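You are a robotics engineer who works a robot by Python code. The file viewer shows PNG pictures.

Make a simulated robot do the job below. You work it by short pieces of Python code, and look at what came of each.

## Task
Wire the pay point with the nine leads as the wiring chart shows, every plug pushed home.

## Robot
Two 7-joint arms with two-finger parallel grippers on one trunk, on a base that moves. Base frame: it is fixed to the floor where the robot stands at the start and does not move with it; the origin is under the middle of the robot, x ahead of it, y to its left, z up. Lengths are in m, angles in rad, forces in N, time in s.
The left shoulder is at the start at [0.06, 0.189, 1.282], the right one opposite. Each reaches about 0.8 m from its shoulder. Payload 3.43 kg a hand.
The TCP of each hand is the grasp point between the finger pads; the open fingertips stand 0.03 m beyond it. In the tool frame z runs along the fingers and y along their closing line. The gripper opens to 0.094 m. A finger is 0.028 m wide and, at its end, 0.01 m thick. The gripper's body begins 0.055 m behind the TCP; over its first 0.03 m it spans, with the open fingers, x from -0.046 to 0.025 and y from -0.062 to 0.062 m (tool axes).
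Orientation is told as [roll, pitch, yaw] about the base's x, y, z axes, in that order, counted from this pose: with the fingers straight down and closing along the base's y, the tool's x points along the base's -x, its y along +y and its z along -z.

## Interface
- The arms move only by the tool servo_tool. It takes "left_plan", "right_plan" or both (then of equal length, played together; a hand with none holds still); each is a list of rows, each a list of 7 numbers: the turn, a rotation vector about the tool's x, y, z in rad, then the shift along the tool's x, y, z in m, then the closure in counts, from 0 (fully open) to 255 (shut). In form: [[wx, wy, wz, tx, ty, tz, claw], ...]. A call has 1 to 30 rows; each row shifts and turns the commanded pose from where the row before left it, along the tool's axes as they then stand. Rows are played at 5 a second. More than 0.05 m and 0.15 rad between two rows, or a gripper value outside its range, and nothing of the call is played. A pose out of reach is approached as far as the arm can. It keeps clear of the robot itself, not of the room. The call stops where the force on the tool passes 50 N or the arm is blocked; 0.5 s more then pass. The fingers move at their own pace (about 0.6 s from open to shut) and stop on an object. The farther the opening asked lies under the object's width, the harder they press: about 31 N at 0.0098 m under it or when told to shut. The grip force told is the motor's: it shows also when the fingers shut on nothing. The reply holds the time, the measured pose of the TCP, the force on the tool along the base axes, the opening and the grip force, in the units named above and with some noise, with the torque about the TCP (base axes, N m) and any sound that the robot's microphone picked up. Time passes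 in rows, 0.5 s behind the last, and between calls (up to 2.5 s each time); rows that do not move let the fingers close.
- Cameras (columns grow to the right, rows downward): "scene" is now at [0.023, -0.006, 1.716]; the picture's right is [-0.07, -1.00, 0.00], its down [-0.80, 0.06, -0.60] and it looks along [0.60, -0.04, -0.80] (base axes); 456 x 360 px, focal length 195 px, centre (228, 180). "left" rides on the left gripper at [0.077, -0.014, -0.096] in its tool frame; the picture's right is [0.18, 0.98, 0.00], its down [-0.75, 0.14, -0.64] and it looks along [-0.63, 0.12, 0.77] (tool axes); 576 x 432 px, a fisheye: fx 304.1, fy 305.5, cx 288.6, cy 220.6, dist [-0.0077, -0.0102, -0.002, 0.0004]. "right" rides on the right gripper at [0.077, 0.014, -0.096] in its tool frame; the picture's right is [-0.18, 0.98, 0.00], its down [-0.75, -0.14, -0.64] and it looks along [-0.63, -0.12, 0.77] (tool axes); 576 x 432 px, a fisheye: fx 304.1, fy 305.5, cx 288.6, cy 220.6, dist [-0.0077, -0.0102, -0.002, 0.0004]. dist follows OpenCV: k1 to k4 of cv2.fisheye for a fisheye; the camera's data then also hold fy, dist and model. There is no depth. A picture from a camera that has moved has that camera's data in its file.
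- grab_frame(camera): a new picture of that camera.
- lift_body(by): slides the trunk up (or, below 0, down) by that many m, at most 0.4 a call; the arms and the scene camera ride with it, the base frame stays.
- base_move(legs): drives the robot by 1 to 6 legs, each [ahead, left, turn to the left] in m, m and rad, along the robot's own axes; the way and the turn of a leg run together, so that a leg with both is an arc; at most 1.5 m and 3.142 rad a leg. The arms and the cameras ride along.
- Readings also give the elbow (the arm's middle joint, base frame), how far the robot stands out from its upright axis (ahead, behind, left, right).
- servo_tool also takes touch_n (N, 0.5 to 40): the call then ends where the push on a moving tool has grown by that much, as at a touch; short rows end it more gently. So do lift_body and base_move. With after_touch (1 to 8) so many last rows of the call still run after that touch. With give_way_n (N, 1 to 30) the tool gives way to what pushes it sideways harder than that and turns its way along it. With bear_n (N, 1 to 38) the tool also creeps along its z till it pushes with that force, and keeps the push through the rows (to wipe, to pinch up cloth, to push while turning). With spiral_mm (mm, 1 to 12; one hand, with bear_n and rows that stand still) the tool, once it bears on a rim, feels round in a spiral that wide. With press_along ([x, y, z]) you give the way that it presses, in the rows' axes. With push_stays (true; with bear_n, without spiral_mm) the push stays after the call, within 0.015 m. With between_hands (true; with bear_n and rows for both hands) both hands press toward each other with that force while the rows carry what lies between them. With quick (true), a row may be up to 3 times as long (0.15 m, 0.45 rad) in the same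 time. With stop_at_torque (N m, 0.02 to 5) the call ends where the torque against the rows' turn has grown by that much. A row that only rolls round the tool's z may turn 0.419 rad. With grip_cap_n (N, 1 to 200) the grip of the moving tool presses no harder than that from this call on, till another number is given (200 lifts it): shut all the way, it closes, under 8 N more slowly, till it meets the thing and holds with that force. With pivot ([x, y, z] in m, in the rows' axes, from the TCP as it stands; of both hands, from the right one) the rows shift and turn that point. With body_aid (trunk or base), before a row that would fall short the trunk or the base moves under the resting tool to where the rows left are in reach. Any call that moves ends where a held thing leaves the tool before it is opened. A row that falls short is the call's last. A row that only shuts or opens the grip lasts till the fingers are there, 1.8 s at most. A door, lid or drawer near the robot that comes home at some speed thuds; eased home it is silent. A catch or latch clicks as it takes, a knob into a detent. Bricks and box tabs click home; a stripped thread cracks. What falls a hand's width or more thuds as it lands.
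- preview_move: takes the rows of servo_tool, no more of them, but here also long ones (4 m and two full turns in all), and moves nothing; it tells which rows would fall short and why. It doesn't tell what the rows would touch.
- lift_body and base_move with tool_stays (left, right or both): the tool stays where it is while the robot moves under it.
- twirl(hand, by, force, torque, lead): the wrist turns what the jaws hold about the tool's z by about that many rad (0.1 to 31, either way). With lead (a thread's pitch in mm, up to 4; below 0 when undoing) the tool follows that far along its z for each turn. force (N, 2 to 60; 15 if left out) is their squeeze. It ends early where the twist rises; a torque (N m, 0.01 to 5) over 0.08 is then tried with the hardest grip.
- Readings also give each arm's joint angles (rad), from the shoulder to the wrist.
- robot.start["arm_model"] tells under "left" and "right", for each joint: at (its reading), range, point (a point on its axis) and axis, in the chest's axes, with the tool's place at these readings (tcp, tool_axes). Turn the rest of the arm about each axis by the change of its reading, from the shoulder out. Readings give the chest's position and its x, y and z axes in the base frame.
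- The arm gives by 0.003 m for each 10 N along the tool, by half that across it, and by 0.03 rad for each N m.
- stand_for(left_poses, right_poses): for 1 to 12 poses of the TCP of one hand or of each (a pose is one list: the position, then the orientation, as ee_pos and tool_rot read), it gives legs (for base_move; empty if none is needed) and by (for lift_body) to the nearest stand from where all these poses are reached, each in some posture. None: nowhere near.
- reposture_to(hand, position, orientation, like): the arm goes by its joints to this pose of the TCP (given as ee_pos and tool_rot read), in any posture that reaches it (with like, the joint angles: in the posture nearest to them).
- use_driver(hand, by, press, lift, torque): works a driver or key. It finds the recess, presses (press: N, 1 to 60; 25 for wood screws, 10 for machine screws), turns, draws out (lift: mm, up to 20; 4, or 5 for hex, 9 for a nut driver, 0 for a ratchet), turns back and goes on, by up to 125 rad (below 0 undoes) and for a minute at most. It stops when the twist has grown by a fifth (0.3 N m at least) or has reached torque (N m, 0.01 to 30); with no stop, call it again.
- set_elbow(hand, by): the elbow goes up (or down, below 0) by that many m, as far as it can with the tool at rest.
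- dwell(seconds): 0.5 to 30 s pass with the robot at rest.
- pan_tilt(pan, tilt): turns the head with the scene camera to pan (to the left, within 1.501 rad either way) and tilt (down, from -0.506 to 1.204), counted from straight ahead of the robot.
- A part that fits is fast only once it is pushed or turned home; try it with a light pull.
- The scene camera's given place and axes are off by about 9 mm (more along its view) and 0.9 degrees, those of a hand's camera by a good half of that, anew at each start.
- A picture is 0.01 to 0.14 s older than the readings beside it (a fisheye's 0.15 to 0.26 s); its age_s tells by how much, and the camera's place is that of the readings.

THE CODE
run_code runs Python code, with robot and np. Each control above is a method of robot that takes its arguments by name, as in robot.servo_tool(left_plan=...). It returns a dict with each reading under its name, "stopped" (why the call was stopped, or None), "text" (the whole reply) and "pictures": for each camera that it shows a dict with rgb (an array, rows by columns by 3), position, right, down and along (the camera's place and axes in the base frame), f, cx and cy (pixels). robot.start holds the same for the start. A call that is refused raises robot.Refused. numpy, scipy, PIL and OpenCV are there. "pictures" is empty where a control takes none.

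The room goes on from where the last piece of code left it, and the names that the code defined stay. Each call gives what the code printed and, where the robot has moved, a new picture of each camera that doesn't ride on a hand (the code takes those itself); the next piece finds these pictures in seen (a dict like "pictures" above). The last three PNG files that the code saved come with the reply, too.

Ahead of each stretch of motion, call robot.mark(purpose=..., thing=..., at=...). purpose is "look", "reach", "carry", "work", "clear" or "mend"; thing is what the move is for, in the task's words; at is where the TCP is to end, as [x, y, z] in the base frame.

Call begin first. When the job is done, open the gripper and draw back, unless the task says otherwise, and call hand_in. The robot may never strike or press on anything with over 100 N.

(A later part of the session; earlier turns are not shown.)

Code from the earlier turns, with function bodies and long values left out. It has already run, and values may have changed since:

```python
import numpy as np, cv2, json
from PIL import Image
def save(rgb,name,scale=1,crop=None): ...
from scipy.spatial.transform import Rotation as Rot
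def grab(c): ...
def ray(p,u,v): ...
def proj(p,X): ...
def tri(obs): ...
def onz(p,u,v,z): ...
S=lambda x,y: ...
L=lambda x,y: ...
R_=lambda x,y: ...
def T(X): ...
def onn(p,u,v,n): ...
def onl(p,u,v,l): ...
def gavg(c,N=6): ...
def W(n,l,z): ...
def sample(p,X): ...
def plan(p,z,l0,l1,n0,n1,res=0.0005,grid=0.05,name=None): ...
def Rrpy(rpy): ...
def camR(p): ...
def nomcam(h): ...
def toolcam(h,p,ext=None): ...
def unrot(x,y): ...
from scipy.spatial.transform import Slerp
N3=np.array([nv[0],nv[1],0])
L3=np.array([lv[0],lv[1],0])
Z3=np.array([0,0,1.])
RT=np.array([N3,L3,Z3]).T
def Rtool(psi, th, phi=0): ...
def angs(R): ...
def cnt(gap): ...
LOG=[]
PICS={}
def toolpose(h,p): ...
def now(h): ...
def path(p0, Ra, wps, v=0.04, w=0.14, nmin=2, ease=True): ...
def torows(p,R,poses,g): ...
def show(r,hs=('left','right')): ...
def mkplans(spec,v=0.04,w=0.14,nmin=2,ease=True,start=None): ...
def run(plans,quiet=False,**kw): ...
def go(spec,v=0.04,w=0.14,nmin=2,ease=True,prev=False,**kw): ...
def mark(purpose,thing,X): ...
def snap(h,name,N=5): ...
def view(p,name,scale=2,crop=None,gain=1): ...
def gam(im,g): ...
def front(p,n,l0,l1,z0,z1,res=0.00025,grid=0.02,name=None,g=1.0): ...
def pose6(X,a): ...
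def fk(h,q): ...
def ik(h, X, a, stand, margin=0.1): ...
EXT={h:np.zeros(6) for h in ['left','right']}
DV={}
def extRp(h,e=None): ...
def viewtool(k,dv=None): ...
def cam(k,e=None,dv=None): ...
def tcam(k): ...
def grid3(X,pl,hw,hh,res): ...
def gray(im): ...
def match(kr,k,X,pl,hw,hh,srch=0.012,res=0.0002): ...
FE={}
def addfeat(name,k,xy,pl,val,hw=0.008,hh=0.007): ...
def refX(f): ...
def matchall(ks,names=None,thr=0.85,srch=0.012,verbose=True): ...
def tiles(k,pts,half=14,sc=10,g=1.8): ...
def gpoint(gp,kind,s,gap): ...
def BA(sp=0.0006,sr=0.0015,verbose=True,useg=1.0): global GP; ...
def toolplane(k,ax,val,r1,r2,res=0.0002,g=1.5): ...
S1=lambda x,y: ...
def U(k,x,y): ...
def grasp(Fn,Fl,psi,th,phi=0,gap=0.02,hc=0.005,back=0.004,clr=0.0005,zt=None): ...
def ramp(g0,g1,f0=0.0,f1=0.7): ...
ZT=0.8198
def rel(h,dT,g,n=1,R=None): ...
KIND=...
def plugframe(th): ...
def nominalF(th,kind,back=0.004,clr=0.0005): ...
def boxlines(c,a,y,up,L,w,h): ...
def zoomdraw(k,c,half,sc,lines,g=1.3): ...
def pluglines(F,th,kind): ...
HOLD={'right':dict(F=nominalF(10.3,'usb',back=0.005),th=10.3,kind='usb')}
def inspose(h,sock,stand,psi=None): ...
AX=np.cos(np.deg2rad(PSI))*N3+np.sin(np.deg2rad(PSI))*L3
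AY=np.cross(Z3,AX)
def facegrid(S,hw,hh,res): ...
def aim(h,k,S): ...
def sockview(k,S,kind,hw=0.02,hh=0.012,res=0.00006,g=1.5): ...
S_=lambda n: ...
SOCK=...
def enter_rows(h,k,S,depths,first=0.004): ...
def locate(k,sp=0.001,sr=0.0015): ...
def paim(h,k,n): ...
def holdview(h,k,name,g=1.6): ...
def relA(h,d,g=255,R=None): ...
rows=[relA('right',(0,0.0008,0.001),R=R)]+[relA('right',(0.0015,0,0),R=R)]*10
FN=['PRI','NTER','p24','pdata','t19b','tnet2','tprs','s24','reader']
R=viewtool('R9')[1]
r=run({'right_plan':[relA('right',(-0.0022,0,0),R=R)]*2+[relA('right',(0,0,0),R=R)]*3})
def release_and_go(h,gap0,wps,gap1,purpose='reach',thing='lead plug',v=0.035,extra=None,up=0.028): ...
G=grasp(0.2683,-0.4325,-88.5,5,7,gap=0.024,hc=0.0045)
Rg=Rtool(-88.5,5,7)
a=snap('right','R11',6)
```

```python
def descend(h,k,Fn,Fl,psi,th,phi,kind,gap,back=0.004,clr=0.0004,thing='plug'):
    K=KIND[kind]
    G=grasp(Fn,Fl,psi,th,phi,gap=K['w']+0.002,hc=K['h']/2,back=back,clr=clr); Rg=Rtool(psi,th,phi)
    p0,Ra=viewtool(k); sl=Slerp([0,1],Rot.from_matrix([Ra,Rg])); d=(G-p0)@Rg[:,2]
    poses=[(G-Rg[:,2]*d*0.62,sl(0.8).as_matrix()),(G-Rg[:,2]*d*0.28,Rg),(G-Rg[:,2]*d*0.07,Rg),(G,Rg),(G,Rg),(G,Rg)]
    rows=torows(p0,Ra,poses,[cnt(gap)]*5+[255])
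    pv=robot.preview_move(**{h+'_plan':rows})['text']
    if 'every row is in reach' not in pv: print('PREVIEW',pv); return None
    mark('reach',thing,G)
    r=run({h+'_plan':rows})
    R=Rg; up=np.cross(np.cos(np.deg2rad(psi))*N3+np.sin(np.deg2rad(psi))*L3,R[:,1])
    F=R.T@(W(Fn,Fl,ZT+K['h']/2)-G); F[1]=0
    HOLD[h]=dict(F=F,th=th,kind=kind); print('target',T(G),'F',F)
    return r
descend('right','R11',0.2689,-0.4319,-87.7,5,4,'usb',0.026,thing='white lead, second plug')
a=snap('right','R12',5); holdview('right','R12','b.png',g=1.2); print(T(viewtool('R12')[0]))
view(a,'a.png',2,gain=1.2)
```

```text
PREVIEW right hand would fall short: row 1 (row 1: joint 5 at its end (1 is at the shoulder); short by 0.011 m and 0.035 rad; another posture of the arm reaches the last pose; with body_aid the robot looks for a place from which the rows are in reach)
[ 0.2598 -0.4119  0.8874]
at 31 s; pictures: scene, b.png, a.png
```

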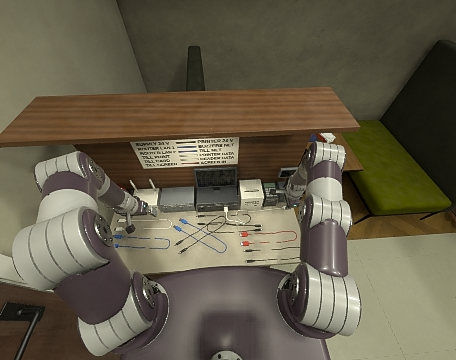

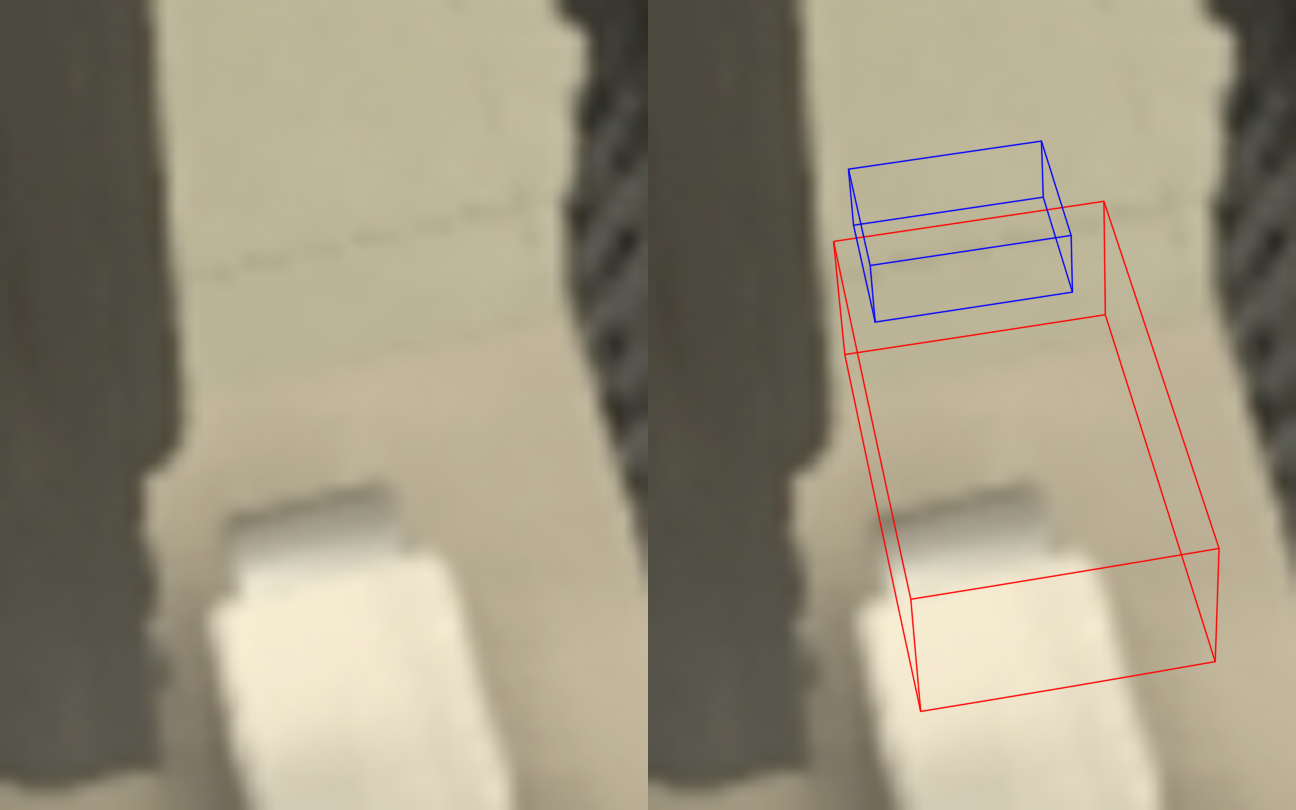

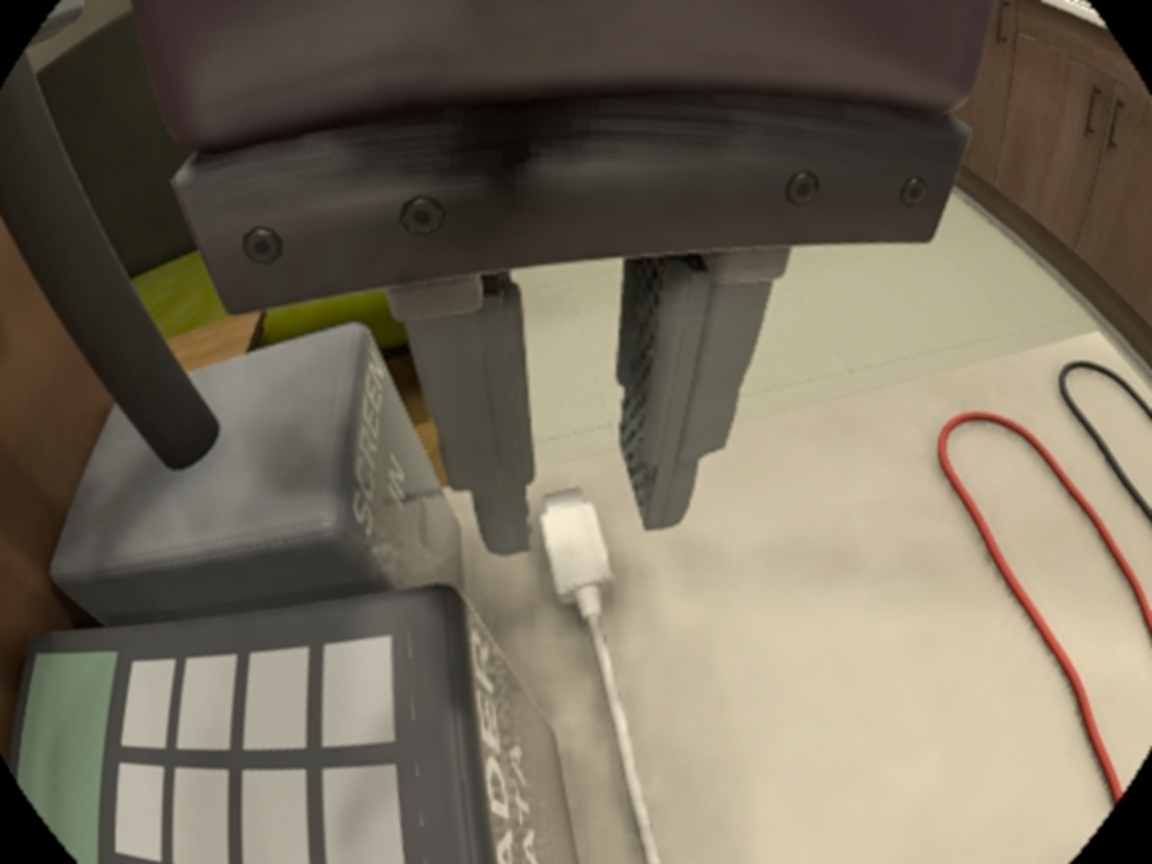

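```python
def desc_rows(h,k,Fn,Fl,psi,th,phi,kind,gap,back=0.004,clr=0.0004):
    K=KIND[kind]
    G=grasp(Fn,Fl,psi,th,phi,gap=K['w']+0.002,hc=K['h']/2,back=back,clr=clr); Rg=Rtool(psi,th,phi)
    p0,Ra=viewtool(k); sl=Slerp([0,1],Rot.from_matrix([Ra,Rg])); d=(G-p0)@Rg[:,2]
    poses=[(G-Rg[:,2]*d*0.62,sl(0.8).as_matrix()),(G-Rg[:,2]*d*0.28,Rg),(G-Rg[:,2]*d*0.07,Rg),(G,Rg),(G,Rg),(G,Rg)]
    return torows(p0,Ra,poses,[cnt(gap)]*5+[255]),G,Rg
for th,phi in [(6,4),(7,4),(7,5),(6,6),(8,5),(8,6)]:
    rows,G,Rg=desc_rows('right','R11',0.2689,-0.4319,-87.7,th,phi,'usb',0.026)
    print(th,phi,robot.preview_move(right_plan=rows)['text'][:120], T(G+Rg@extRp('right')[1]))
p=gavg('scene',6); save(p['rgb'],'a.png',10,(95,170,175,240))
```

```text
6 4 every row is in reach [ 0.2728 -0.3205  0.9407]
7 4 every row is in reach [ 0.2728 -0.3185  0.9393]
7 5 every row is in reach [ 0.2708 -0.3186  0.9397]
6 6 every row is in reach [ 0.2686 -0.3207  0.9415]
8 5 every row is in reach [ 0.2708 -0.3166  0.9383]
8 6 every row is in reach [ 0.2688 -0.3167  0.9387]
at 31 s; pictures: scene, a.png
```

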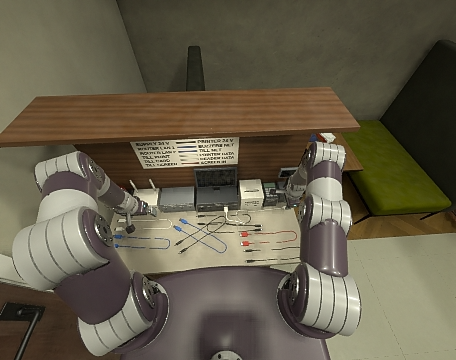

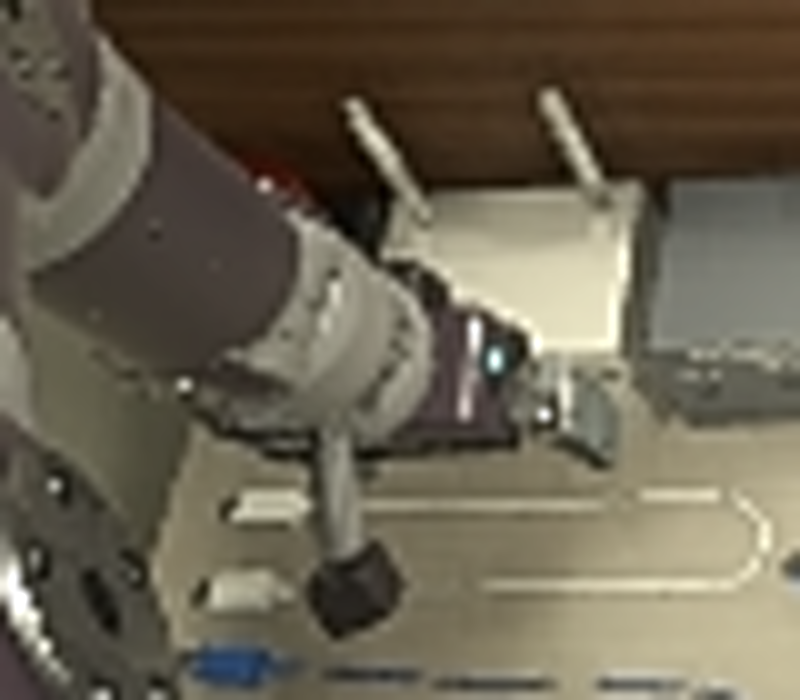

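```python
descend('right','R11',0.2689,-0.4319,-87.7,7,4,'usb',0.026,thing='white lead, second plug')
a=snap('right','R12',5); DV.pop('R12',None); holdview('right','R12','b.png',g=1.2); print(T(viewtool('R12')[0]))
view(a,'a.png',2,gain=1.2)
```

```text
right pos [ 0.2659 -0.4081  0.8553] ang [-88.    6.8   3.9] F [ 0.6 -0.3  0.1] gap 0.0159 grip 30.6 q [0.271, 1.541, -0.209, 1.478, 2.758, -0.246, -1.506]
t 33.2 stopped None ["right joints allow a turn about the tool's z of: [4.538, -1.396]"]
target [ 0.266  -0.4104  0.8528] F [-0.0179  0.      0.031 ]
[ 0.2647 -0.4081  0.8552]
at 33 s; pictures: scene, b.png, a.png
```

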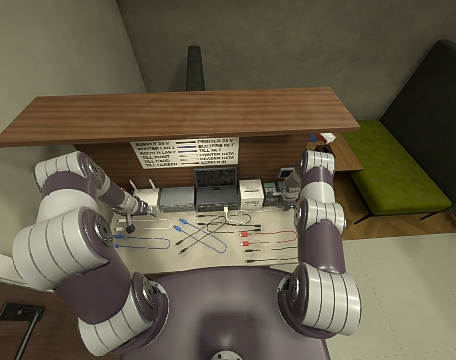

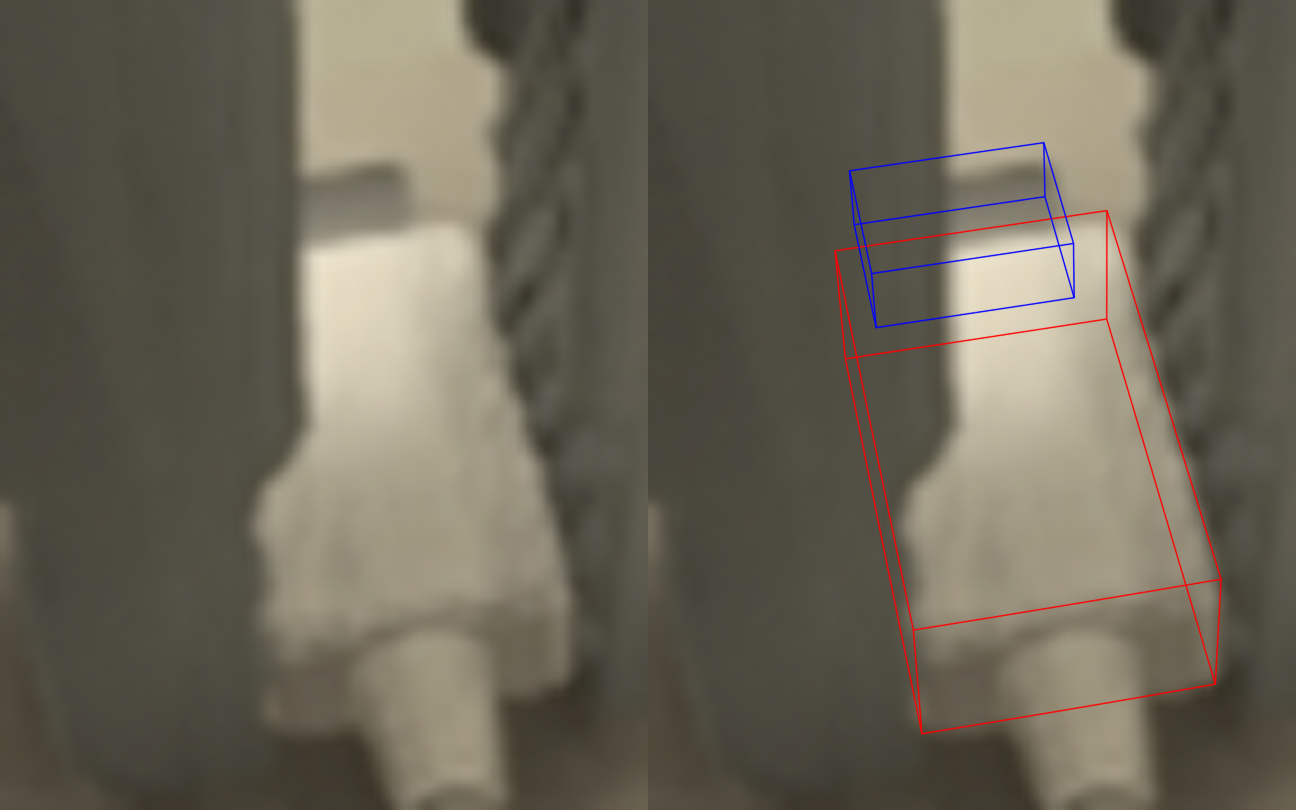

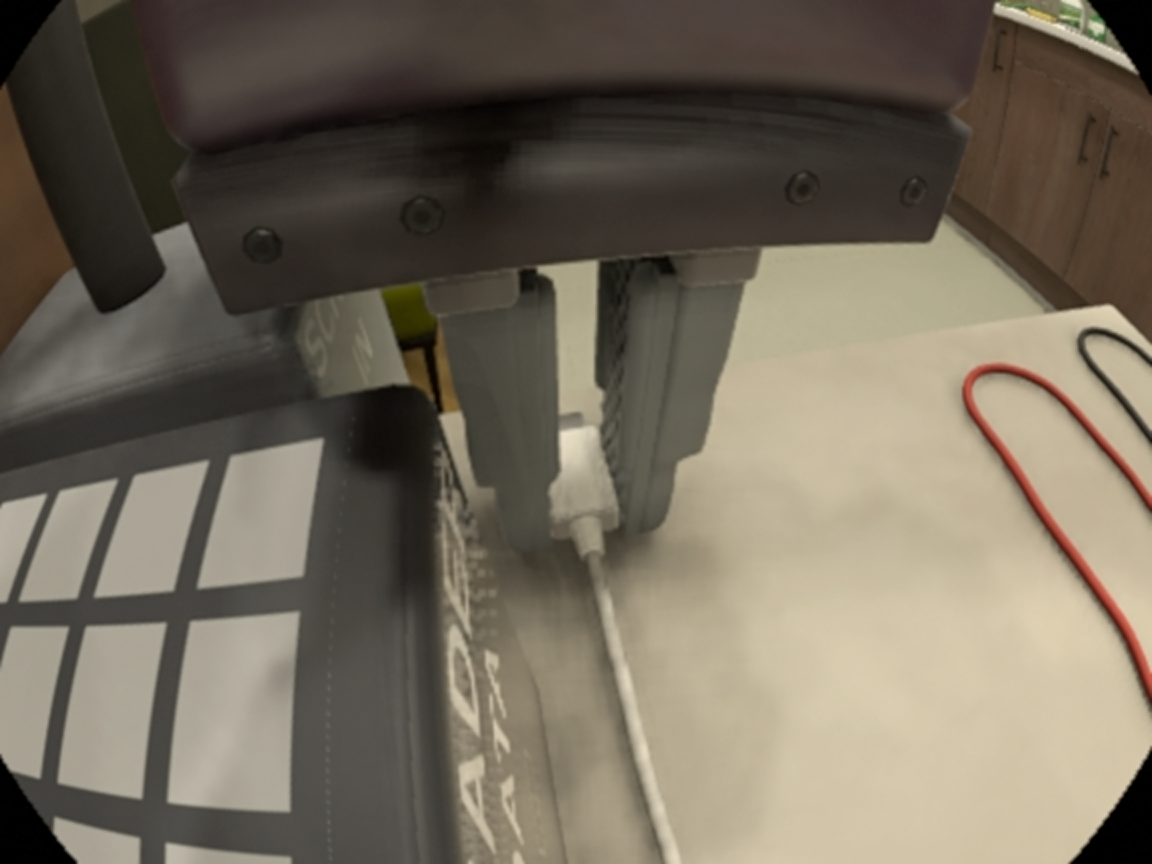

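```python
addfeat('key1','R11',(340,735),'t',.9045,.006,.006)
addfeat('key2','R11',(312,660),'t',.9045,.006,.006)
addfeat('key3','R11',(235,755),'t',.9045,.006,.006)
addfeat('key4','R11',(172,680),'t',.9045,.006,.006)
matchall(['R12','R4','R5','R6'],['key1','key2','key3','key4'],thr=0.9,srch=0.004)
matchall(['R12'],['redloop','k4loop'],thr=0.85,srch=0.006)
BA(sp=0.0008,verbose=False)
for k in ['R4','R5','R6','R11','R12']:
    p,R=viewtool(k); print(k,T(p),angs(R).round(2),(RT.T@DV[k][3:]*1000).round(1),'tip z',(p+0.03*R[:,2])[2].round(4))
for n in ['key1','key2','key3','key4','redloop','k4loop','w2a','reader','tnet2','tprs','p24','pdata','sin']: print(n,T(FE[n]['X']),list(FE[n]['obs']))
print(EXT)
```

```text
key1 ['R12:0.98', 'R4:0.99']
key2 ['R12:0.99', 'R4:1.00']
key3 ['R12:0.99']
key4 ['R12:0.97']
redloop ['R12:0.91']
k4loop []
R4 [ 0.2208 -0.4014  0.8872] [-78.58   9.72  -0.29] [-1.1  1.7  1.4] tip z 0.8576
R5 [ 0.2234 -0.3986  0.8519] [-78.28  10.29   0.01] [ 0.1  0.3 -0.4] tip z 0.8224
R6 [ 0.2222 -0.3981  0.8527] [-78.28  10.4    0.32] [ 0.1 -0.6 -0.8] tip z 0.8232
R11 [ 0.2603 -0.412   0.8873] [-88.24   5.04   7.28] [ 0.5 -0.1 -0.1] tip z 0.8577
R12 [ 0.2644 -0.4105  0.8548] [-88.03   6.67   3.98] [-0.3 -2.3 -0.4] tip z 0.825
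key1 [ 0.3008 -0.347   0.9046] ['R11', 'R12', 'R4']
key2 [ 0.3054 -0.3586  0.9048] ['R11', 'R12', 'R4']
key3 [ 0.3182 -0.3443  0.9047] ['R11', 'R12']
key4 [ 0.3323 -0.3566  0.9051] ['R11', 'R12']
redloop [ 0.1195 -0.4235  0.8202] ['R3', 'R1', 'R2', 'R0', 'R4', 'R5', 'R6', 'R11', 'R12']
k4loop [ 0.0404 -0.4398  0.8203] ['R4', 'R0', 'R1', 'R5', 'R6', 'R11']
w2a [ 0.2675 -0.4186  0.8286] ['R4', 'R0', 'R1', 'R2', 'R3', 'R6']
reader [ 0.2829 -0.3349  0.8791] ['R7', 'R4', 'R5', 'R6', 'R8', 'R9', 'R10']
tnet2 [0.2667 0.0176 0.8727] ['R7', 'R1', 'R2', 'R3', 'L3', 'R8', 'R9', 'R10']
tprs [ 0.268  -0.059   0.8725] ['R7', 'R3', 'R8', 'R9', 'R10']
p24 [ 0.271  -0.2123  0.8719] ['R3', 'R2', 'R7', 'R8', 'R9', 'R10']
pdata [ 0.2716 -0.2524  0.871 ] ['R3', 'R2', 'R7', 'R8', 'R9', 'R10']
sin [ 0.3027 -0.412   0.8715] ['R3', 'R1', 'R0', 'R4']
{'left': array([-0.0008,  0.0002, -0.0053, -0.0055,  0.0025,  0.01  ]), 'right': array([0.0002, 0.0042, 0.0038, 0.0032, 0.0024, 0.    ])}
at 33 s; pictures: none, as the robot has not moved
```

```python
def sethold(h,k,Fn,Fl):
    H=HOLD[h]; p,R=viewtool(k); F=R.T@(W(Fn,Fl,ZT+KIND[H['kind']]['h']/2)-p); print('F',F); F[1]=0; H['F']=F; H['th']=float(angs(R)[1])
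sethold('right','R12',0.2689,-0.4319)
im1=sockview('R7',W(0.2830,-0.3352,0.8615),'usb'); im2=sockview('R4',W(0.2830,-0.3352,0.8615),'usb')
im3=sockview('R7',W(0.2716,-0.2525,0.8615),'usb'); im4=sockview('R7',W(0.2710,-0.2123,0.8615),'dc')
Image.fromarray(np.vstack([np.hstack([im1,im2]),np.hstack([im3,im4])])).save('a.png')
SOCK['READER DATA']=(0.2830,-0.3352,0.8615)
X,A=inspose('right',SOCK['READER DATA'],0.011); print(T(X))
p,R=now('right'); tp=T(p)
for thm in (7,10,13,16):
  for nm in (0.225,0.20):
    wps=[(W(tp[0]-0.008,tp[1],tp[2]+0.028),(-86,7,4)),(W(nm,-0.37,0.897),(-45,thm,2)),(W(nm+0.002,-0.34,0.893),(-6,thm,0)),(X,A),(X+AX*0.022,A)]
    pl=mkplans({'right':(wps,255)},0.035); print(thm,nm,len(pl['right_plan']),robot.preview_move(**pl)['text'][:150])
```

```text
F [-0.0179  0.0016  0.033 ]
[ 0.2414 -0.3359  0.8922]
7 0.225 14 right hand would fall short: row 12 (row 12: the arm can't take that pose from this posture; short by 0.005 m and 0.07 rad; another posture of the arm
7 0.2 15 every row is in reach
10 0.225 14 every row is in reach
10 0.2 15 every row is in reach
13 0.225 15 every row is in reach
13 0.2 15 every row is in reach
16 0.225 15 every row is in reach
16 0.2 15 every row is in reach
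at 33 s; pictures: scene, a.png
```

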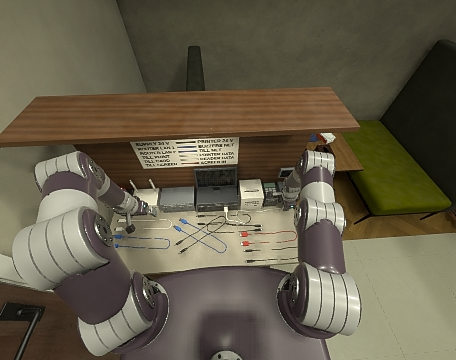

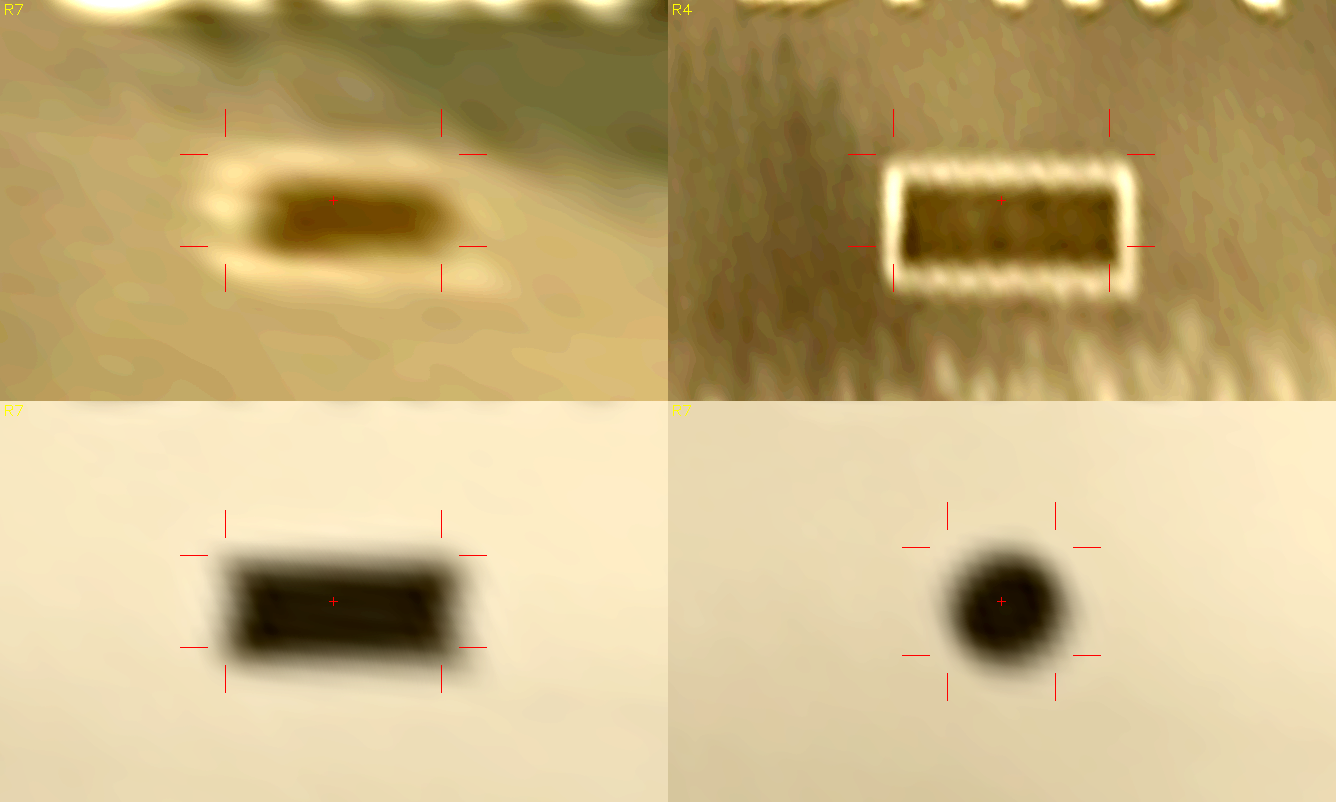

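```python
SOCK['READER DATA']=(0.2830,-0.3355,0.8600); SOCK['PRINTER DATA']=(0.2716,-0.2530,0.8608); SOCK['PRINTER 24']=(0.2710,-0.2126,0.8610)
X,A=inspose('right',SOCK['READER DATA'],0.012)
mark('carry','white lead plug to READER DATA',X)
go({'right':([(W(tp[0]-0.008,tp[1],tp[2]+0.028),(-86,7,4)),(W(0.218,-0.37,0.897),(-45,13,2)),(W(0.222,-0.34,0.893),(-6,13,0)),(X,A)],255)},v=0.035)
a=snap('right','R13',6); view(a,'a.png',2,gain=1.3)
FR_=['PRI','NTER','p24','pdata','t19b','tnet2','tprs','s24','reader','sin','tscr','tcard']
matchall(['R13'],FR_,thr=0.85,srch=0.005,verbose=False); locate('R13'); paim('right','R13','READER DATA')
holdview('right','R13','b.png'); Image.fromarray(sockview('R13',S_('READER DATA'),'usb')).save('c.png')
```

```text
right pos [ 0.24   -0.3367  0.8888] ang [1.  6.6 0.1] F [-0.1  0.3  0.8] gap 0.0159 grip 31.4 q [0.178, 1.141, 0.271, 1.517, 0.244, 0.101, -0.442]
t 36.5 stopped None ["right joints allow a turn about the tool's z of: [3.491, -2.618]"]
  err right [-0.51 -0.35 -1.3 ] [-0.02 -0.15  0.  ]
R13 n 4 rms 0.13 d [-0.7 -1.8 -0.4] [ 0.01 -0.01  0.01] sd [0.55 0.18 0.36]
standoff 13.4 left -2.15 up -1.80 mm; yaw -0.01 pitch -0.15 roll 0.02
at 36 s; pictures: scene, a.png, b.png, c.png
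```

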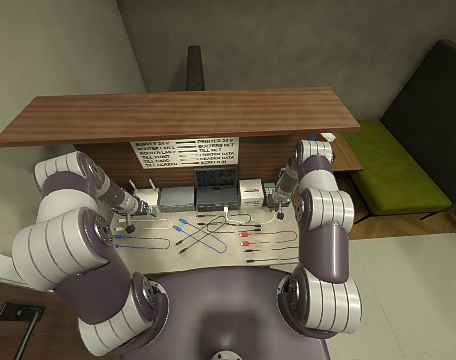

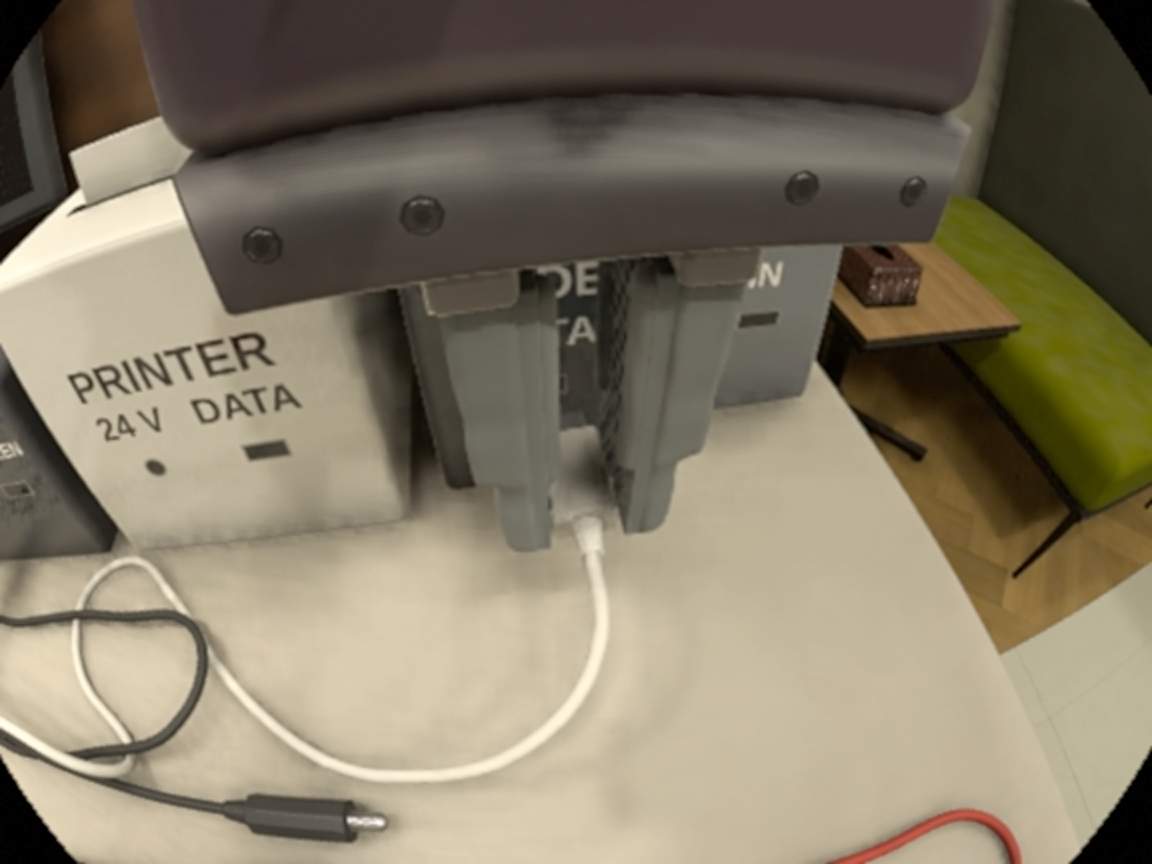

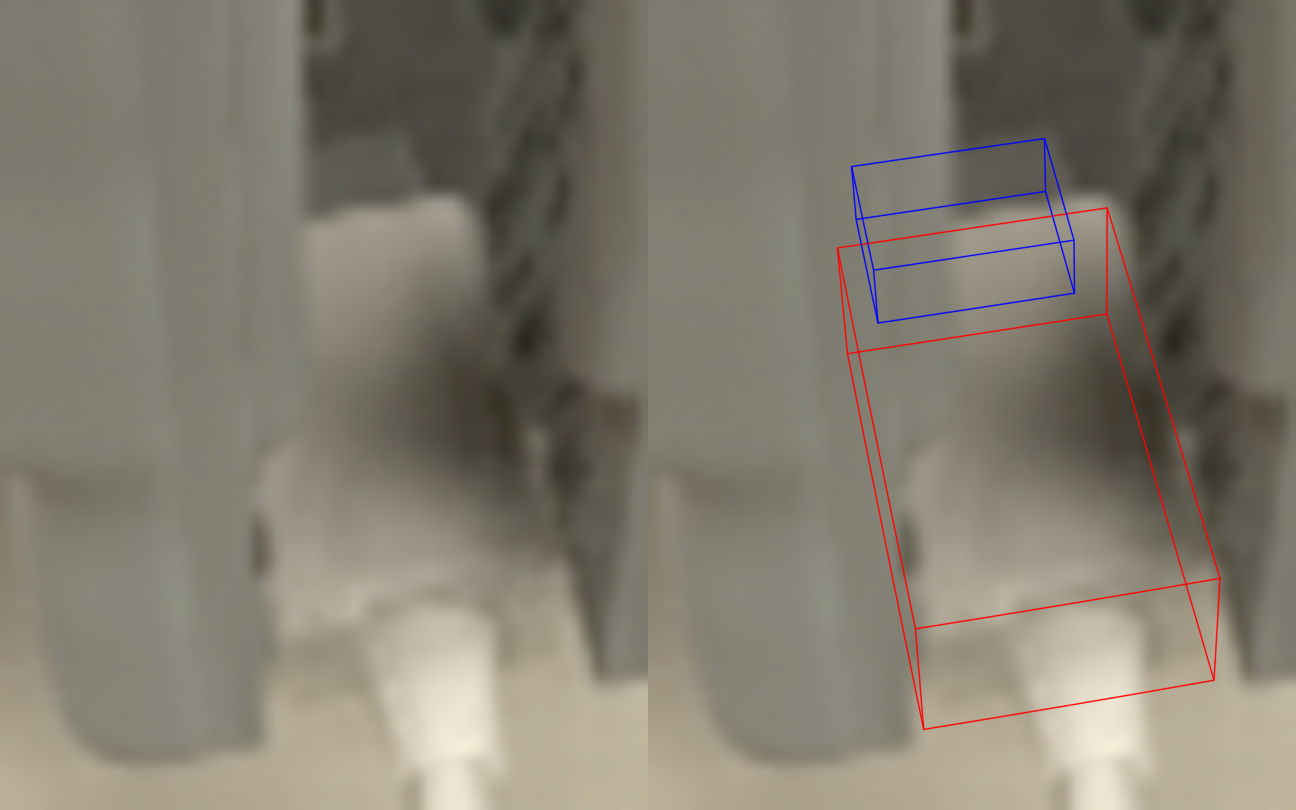

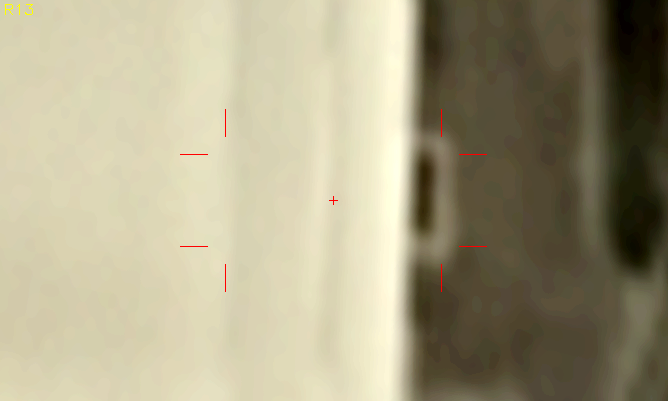

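```python
def adjF(h,up=0,fw=0,y=None):
    H=HOLD[h]; a,u=plugframe(H['th']); H['F']=H['F']+a*fw+u*up
    if y is not None: H['F'][1]=y
def push(h,k,name,bias=(0,0),fmax=14,thing='plug',over=0.013):
    H=HOLD[h]; nl=KIND[H['kind']]['nl']; S=S_(name)+AY*bias[0]+Z3*bias[1]
    d0=aim(h,k,S)[0]
    depths=[-0.003,-0.0008]+list(np.arange(0.0012,nl+over,0.002))
    rows,X0=enter_rows(h,k,S,depths,first=max(0.005,d0*0.6))
    pv=robot.preview_move(**{h+'_plan':rows})['text']
    if 'every row is in reach' not in pv: print('PREVIEW',pv); return None
    mark('work',thing+' into '+name,X0+AX*nl)
    return run({h+'_plan':rows},touch_n=fmax)
NS=[100]
def look(h,name=None,feats=None,N=5,srch=0.005,thr=0.85):
    NS[0]+=1; k=h[0].upper()+str(NS[0]); snap(h,k,N)
    fs=feats or [n for n,f in FE.items() if f.get('fixed',f['pl']=='f')]
    matchall([k],fs,thr=thr,srch=srch,verbose=False); locate(k)
    if name: paim(h,k,name)
    return k
adjF('right',up=0.0005,y=-0.0004)
push('right','R13','READER DATA',bias=(0,-0.0002),thing='white lead plug')
k=look('right','READER DATA'); holdview('right',k,'b.png');
```

```text
right pos [ 0.2609 -0.333   0.8908] ang [1.1 6.  0.1] F [-3.3 -1.2 -0.3] gap 0.0159 grip 30.7 q [0.162, 1.197, 0.199, 1.454, 0.105, 0.187, -0.286]
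t 39.4 stopped stopped in row 12 (right hand): the force on the tool changed by as much as was asked; the commanded pose now lies on the row's line, as far along as the tool got ["right joints allow a turn about the tool's z of: [3.316, -2.618]", 'heard: snap', "stopped in row 12 (right hand): the force on the tool changed by as much as was asked; the commanded pose now lies on the row's line, as far along as the tool got"]
R101 n 5 rms 0.13 d [ 0.3 -2.6 -0.3] [-0.   -0.01  0.04] sd [0.15 0.13 0.13]
standoff -8.2 left 0.50 up 0.30 mm; yaw 0.24 pitch -0.83 roll 0.05
at 39 s; pictures: scene, b.png
```

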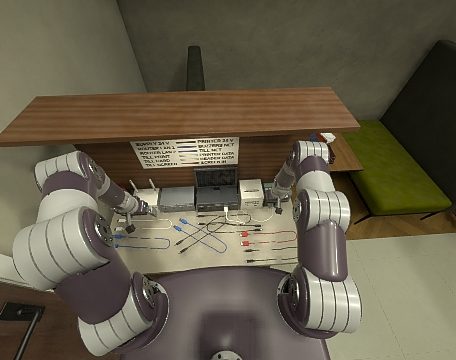

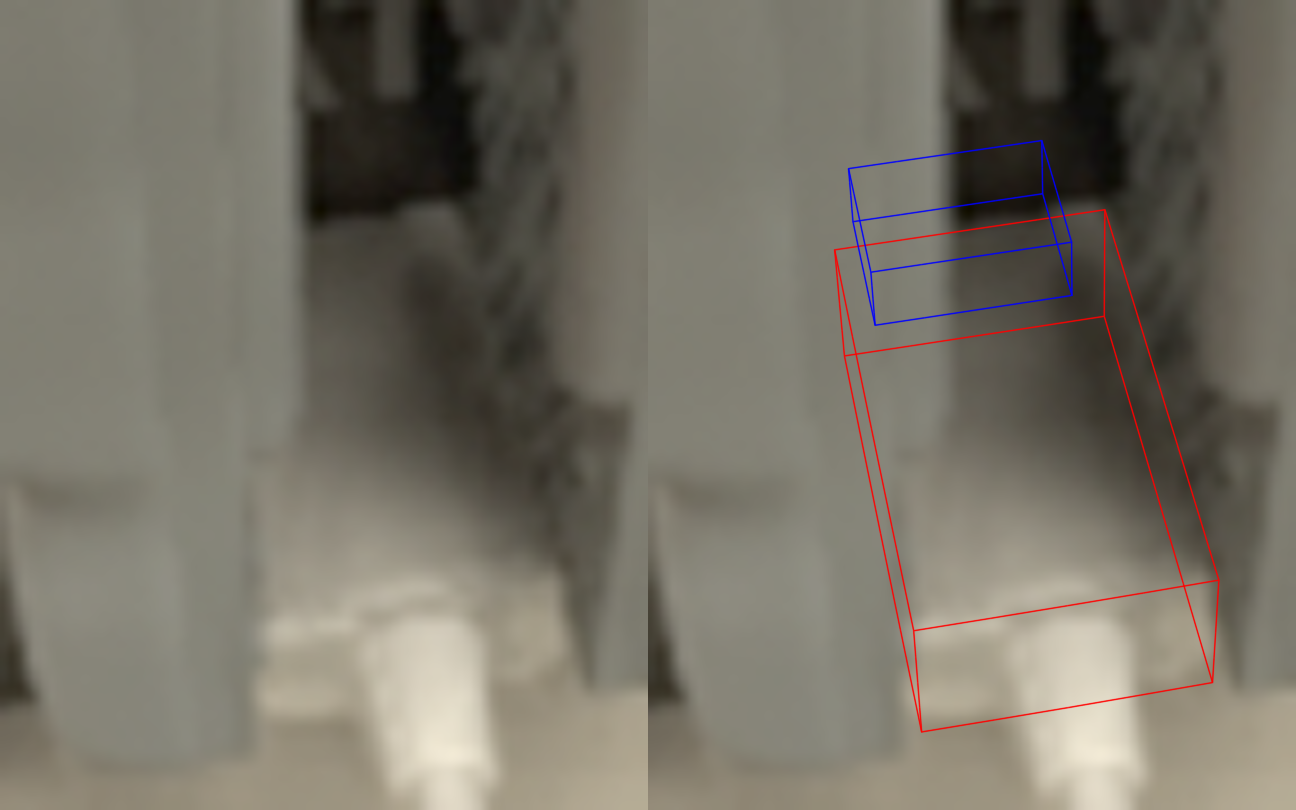

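```python
KIND['usb']['nl']=0.008
def pull(h,name,d=0.0046):
    R=now(h)[1]
    r=run({h+'_plan':[relA(h,(-d/2,0,0),R=R)]*2+[relA(h,(0,0,0),R=R)]*2},quiet=True)
    F=RT.T@np.array(r.get(h+'_mean force',r[h+'_ft_force'])); print('pull: F',F.round(1),'gap',r[h+'_finger_gap'],r['stopped'],[l for l in r['text'].split('\n') if 'heard' in l])
    return look(h,name)
k=pull('right','READER DATA')
plan(cam(k),0.823,0.0,-0.48,0.08,0.32,res=0.0004,name='a.png')
ps=gavg('scene',6); plan(ps,0.823,0.48,-0.48,-0.02,0.32,res=0.00075,name='b.png');
```

```text
pull: F [ 4.8 -0.6 -2.3] gap 0.0159 None []
R102 n 5 rms 0.12 d [-0.3 -1.8  1.2] [ 0.01 -0.01  0.04] sd [0.15 0.13 0.13]
standoff -7.1 left 0.50 up 0.41 mm; yaw 0.19 pitch 0.46 roll -0.13
at 40 s; pictures: scene, a.png, b.png
```

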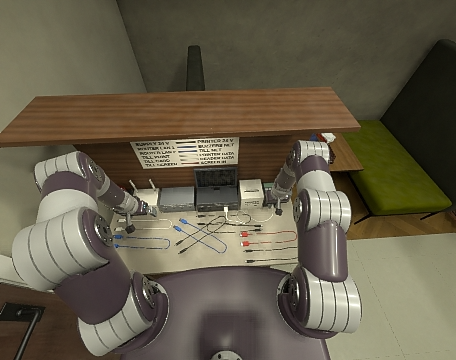

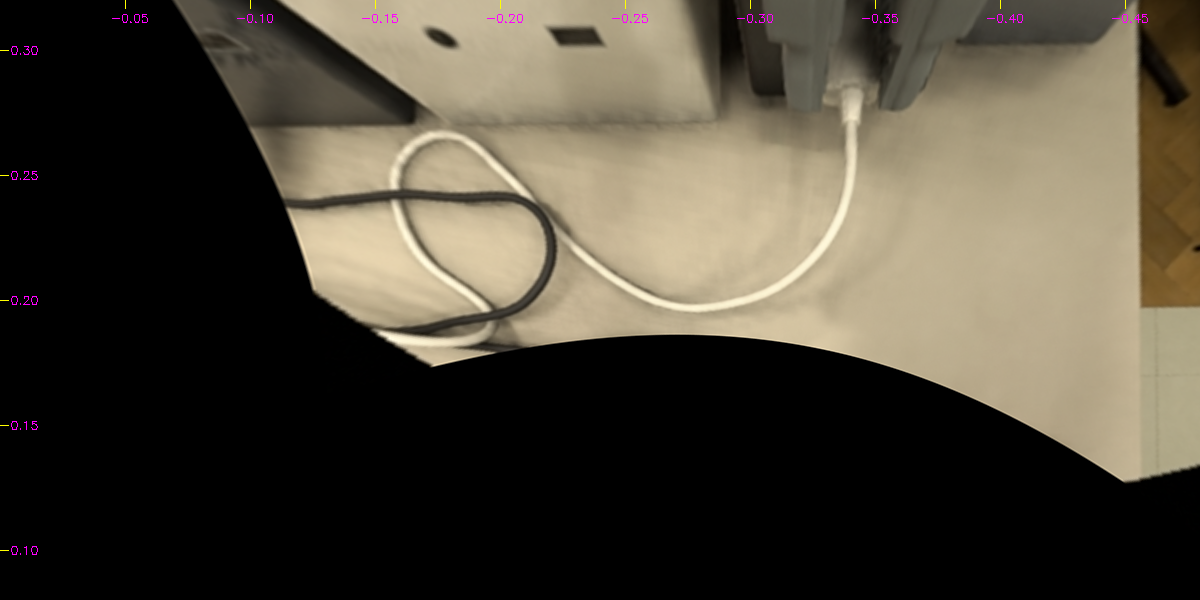

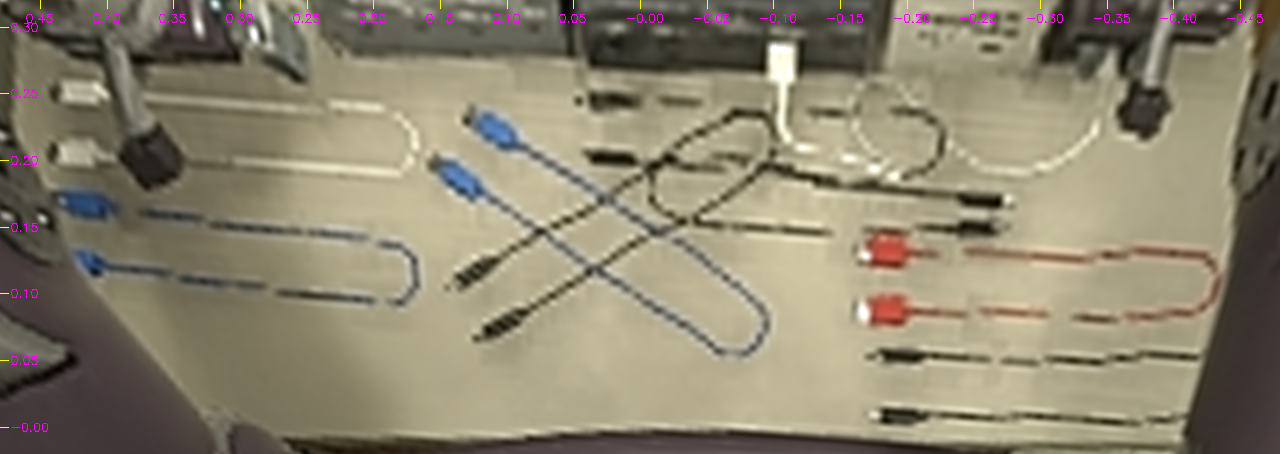

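```python
def topview(k,name,hw=0.02,res=0.00008,zoff=0.0044,g=1.8):
    S=S_(name)+Z3*zoff; a=np.arange(-hw,hw,res); b=np.arange(-0.012,0.05,res)
    im=gam(sample(cam(k),S-a[None,:,None]*AY-b[:,None,None]*AX),g).copy()
    for d in (0,0.027):
        y=int((d+0.012)/res); cv2.line(im,(0,y),(140,y),(255,0,0),1); cv2.line(im,(im.shape[1]-140,y),(im.shape[1],y),(255,0,0),1)
    cv2.putText(im,k,(3,14),0,0.5,(255,255,0),1); return im
Image.fromarray(np.hstack([topview('R101','READER DATA'),topview('R102','READER DATA')])).save('a.png')
Image.fromarray(np.hstack([topview('R9','TILL CARD'),topview('R10','TILL CARD')])).save('b.png')
```

```text
at 40 s; pictures: a.png, b.png
```

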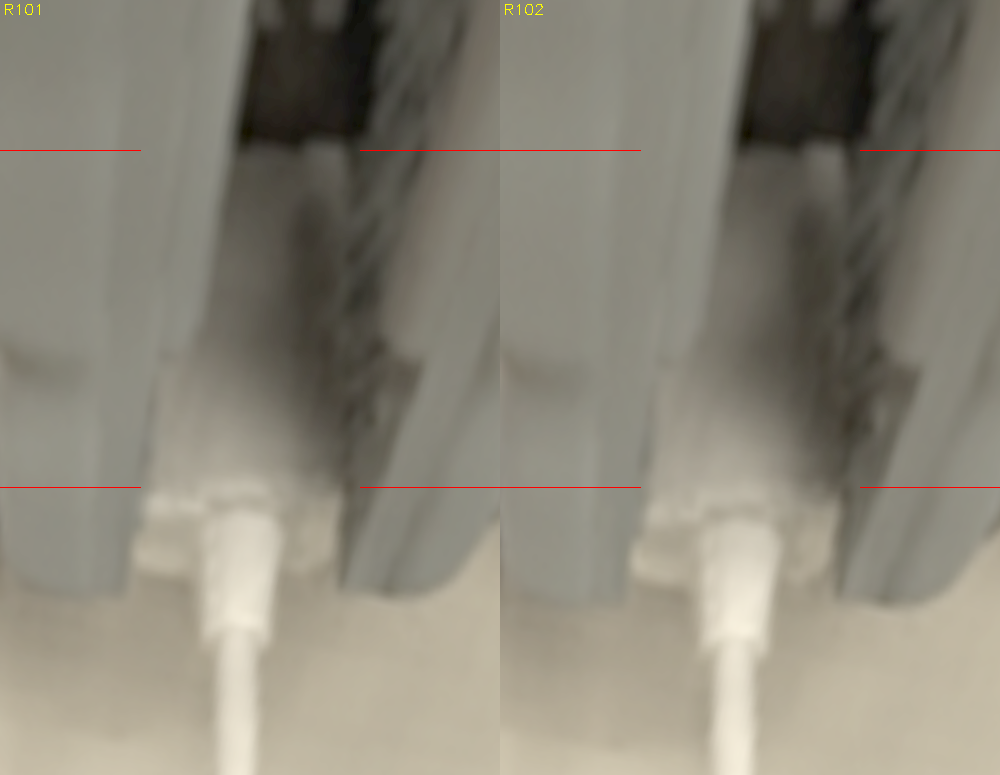

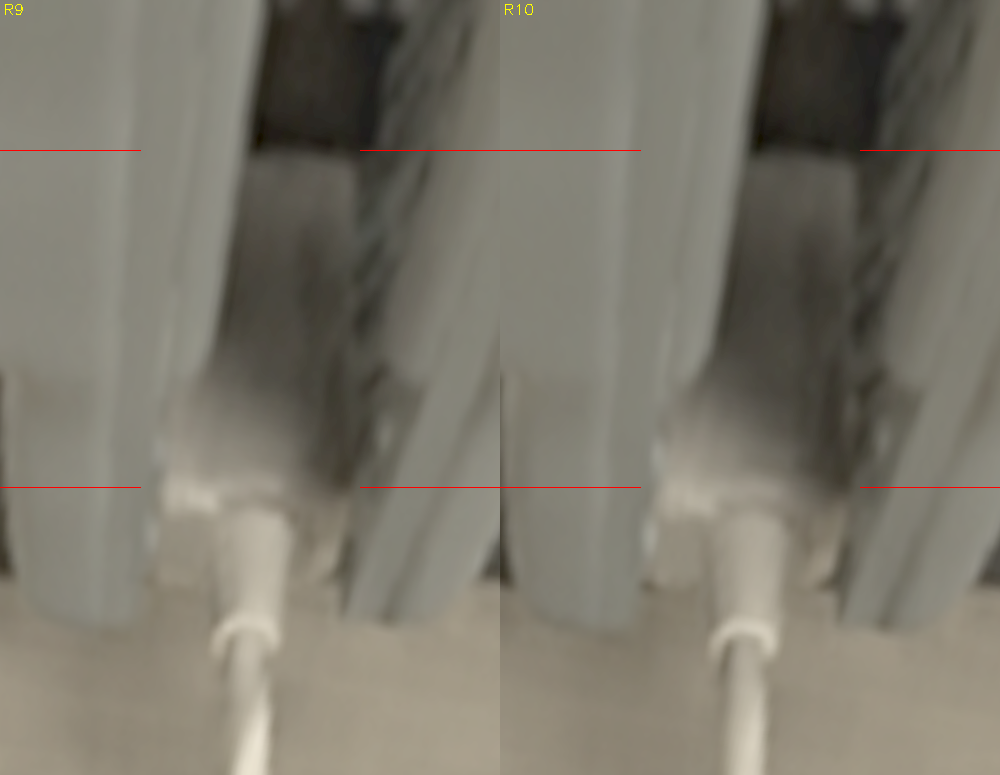

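```python
p,R=now('right'); A=angs(R)
tgt=p-R[:,2]*0.035-N3*0.035+L3*0.01+Z3*0.005
mark('clear','white lead plug',tgt)
run({'right_plan':[[0,0,0,0,0,0,cnt(0.025)]]},quiet=True); print(LOG[-1]['right_finger_gap'])
go({'right':([(p-R[:,2]*0.022-N3*0.004,tuple(A)),(tgt,(6,8,0))],cnt(0.025))},v=0.03)
mark('reach','red lead plug',tgt)
r=robot.lift_body(by=-0.11,tool_stays='both'); show(r); LOG.append({k:v for k,v in r.items() if k!='pictures'}); print(T(r['chest position']))
k=look('right'); view(PICS[k],'a.png',2,gain=1.2)
plan(cam(k),0.825,-0.15,-0.35,0.1,0.22,res=0.0002,grid=0.01,name='b.png');
```

```text
0.0249
right pos [ 0.2179 -0.3255  0.9291] ang [6.1 7.8 0.1] F [-0.2 -0.2  0.5] gap 0.0249 grip 0.2 q [0.166, 0.866, 0.52, 1.555, 0.506, 0.077, -0.777]
t 43.0 stopped None ["right joints allow a turn about the tool's z of: [4.887, -2.618]"]
  err right [-2.76 -0.09  0.4 ] [ 0.04 -0.18  0.04]
left pos [0.2019 0.2651 0.9685] ang [-0.  14.8 -0.3] F [-0.1 -0.3  0.6] gap 0.094 grip 0.1 q [0.447, 0.497, 0.948, 1.37, 0.892, 0.148, -1.314]
right pos [ 0.2188 -0.3248  0.9309] ang [ 5.9  7.8 -0.1] F [-0.1 -0.5  0.2] gap 0.0249 grip 0.0 q [0.166, 0.838, 0.529, 1.564, 0.44, 0.089, -0.71]
t 45.2 stopped None ['right hand out of reach, approached as far as the arm can: row 1']
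[-0.2343 -0.0751  1.2867]
R103 n 7 rms 0.2 d [ 0.2 -1.3  0.2] [ 0.08 -0.02  0.1 ] sd [0.23 0.19 0.21]
at 45 s; pictures: scene, a.png, b.png
```

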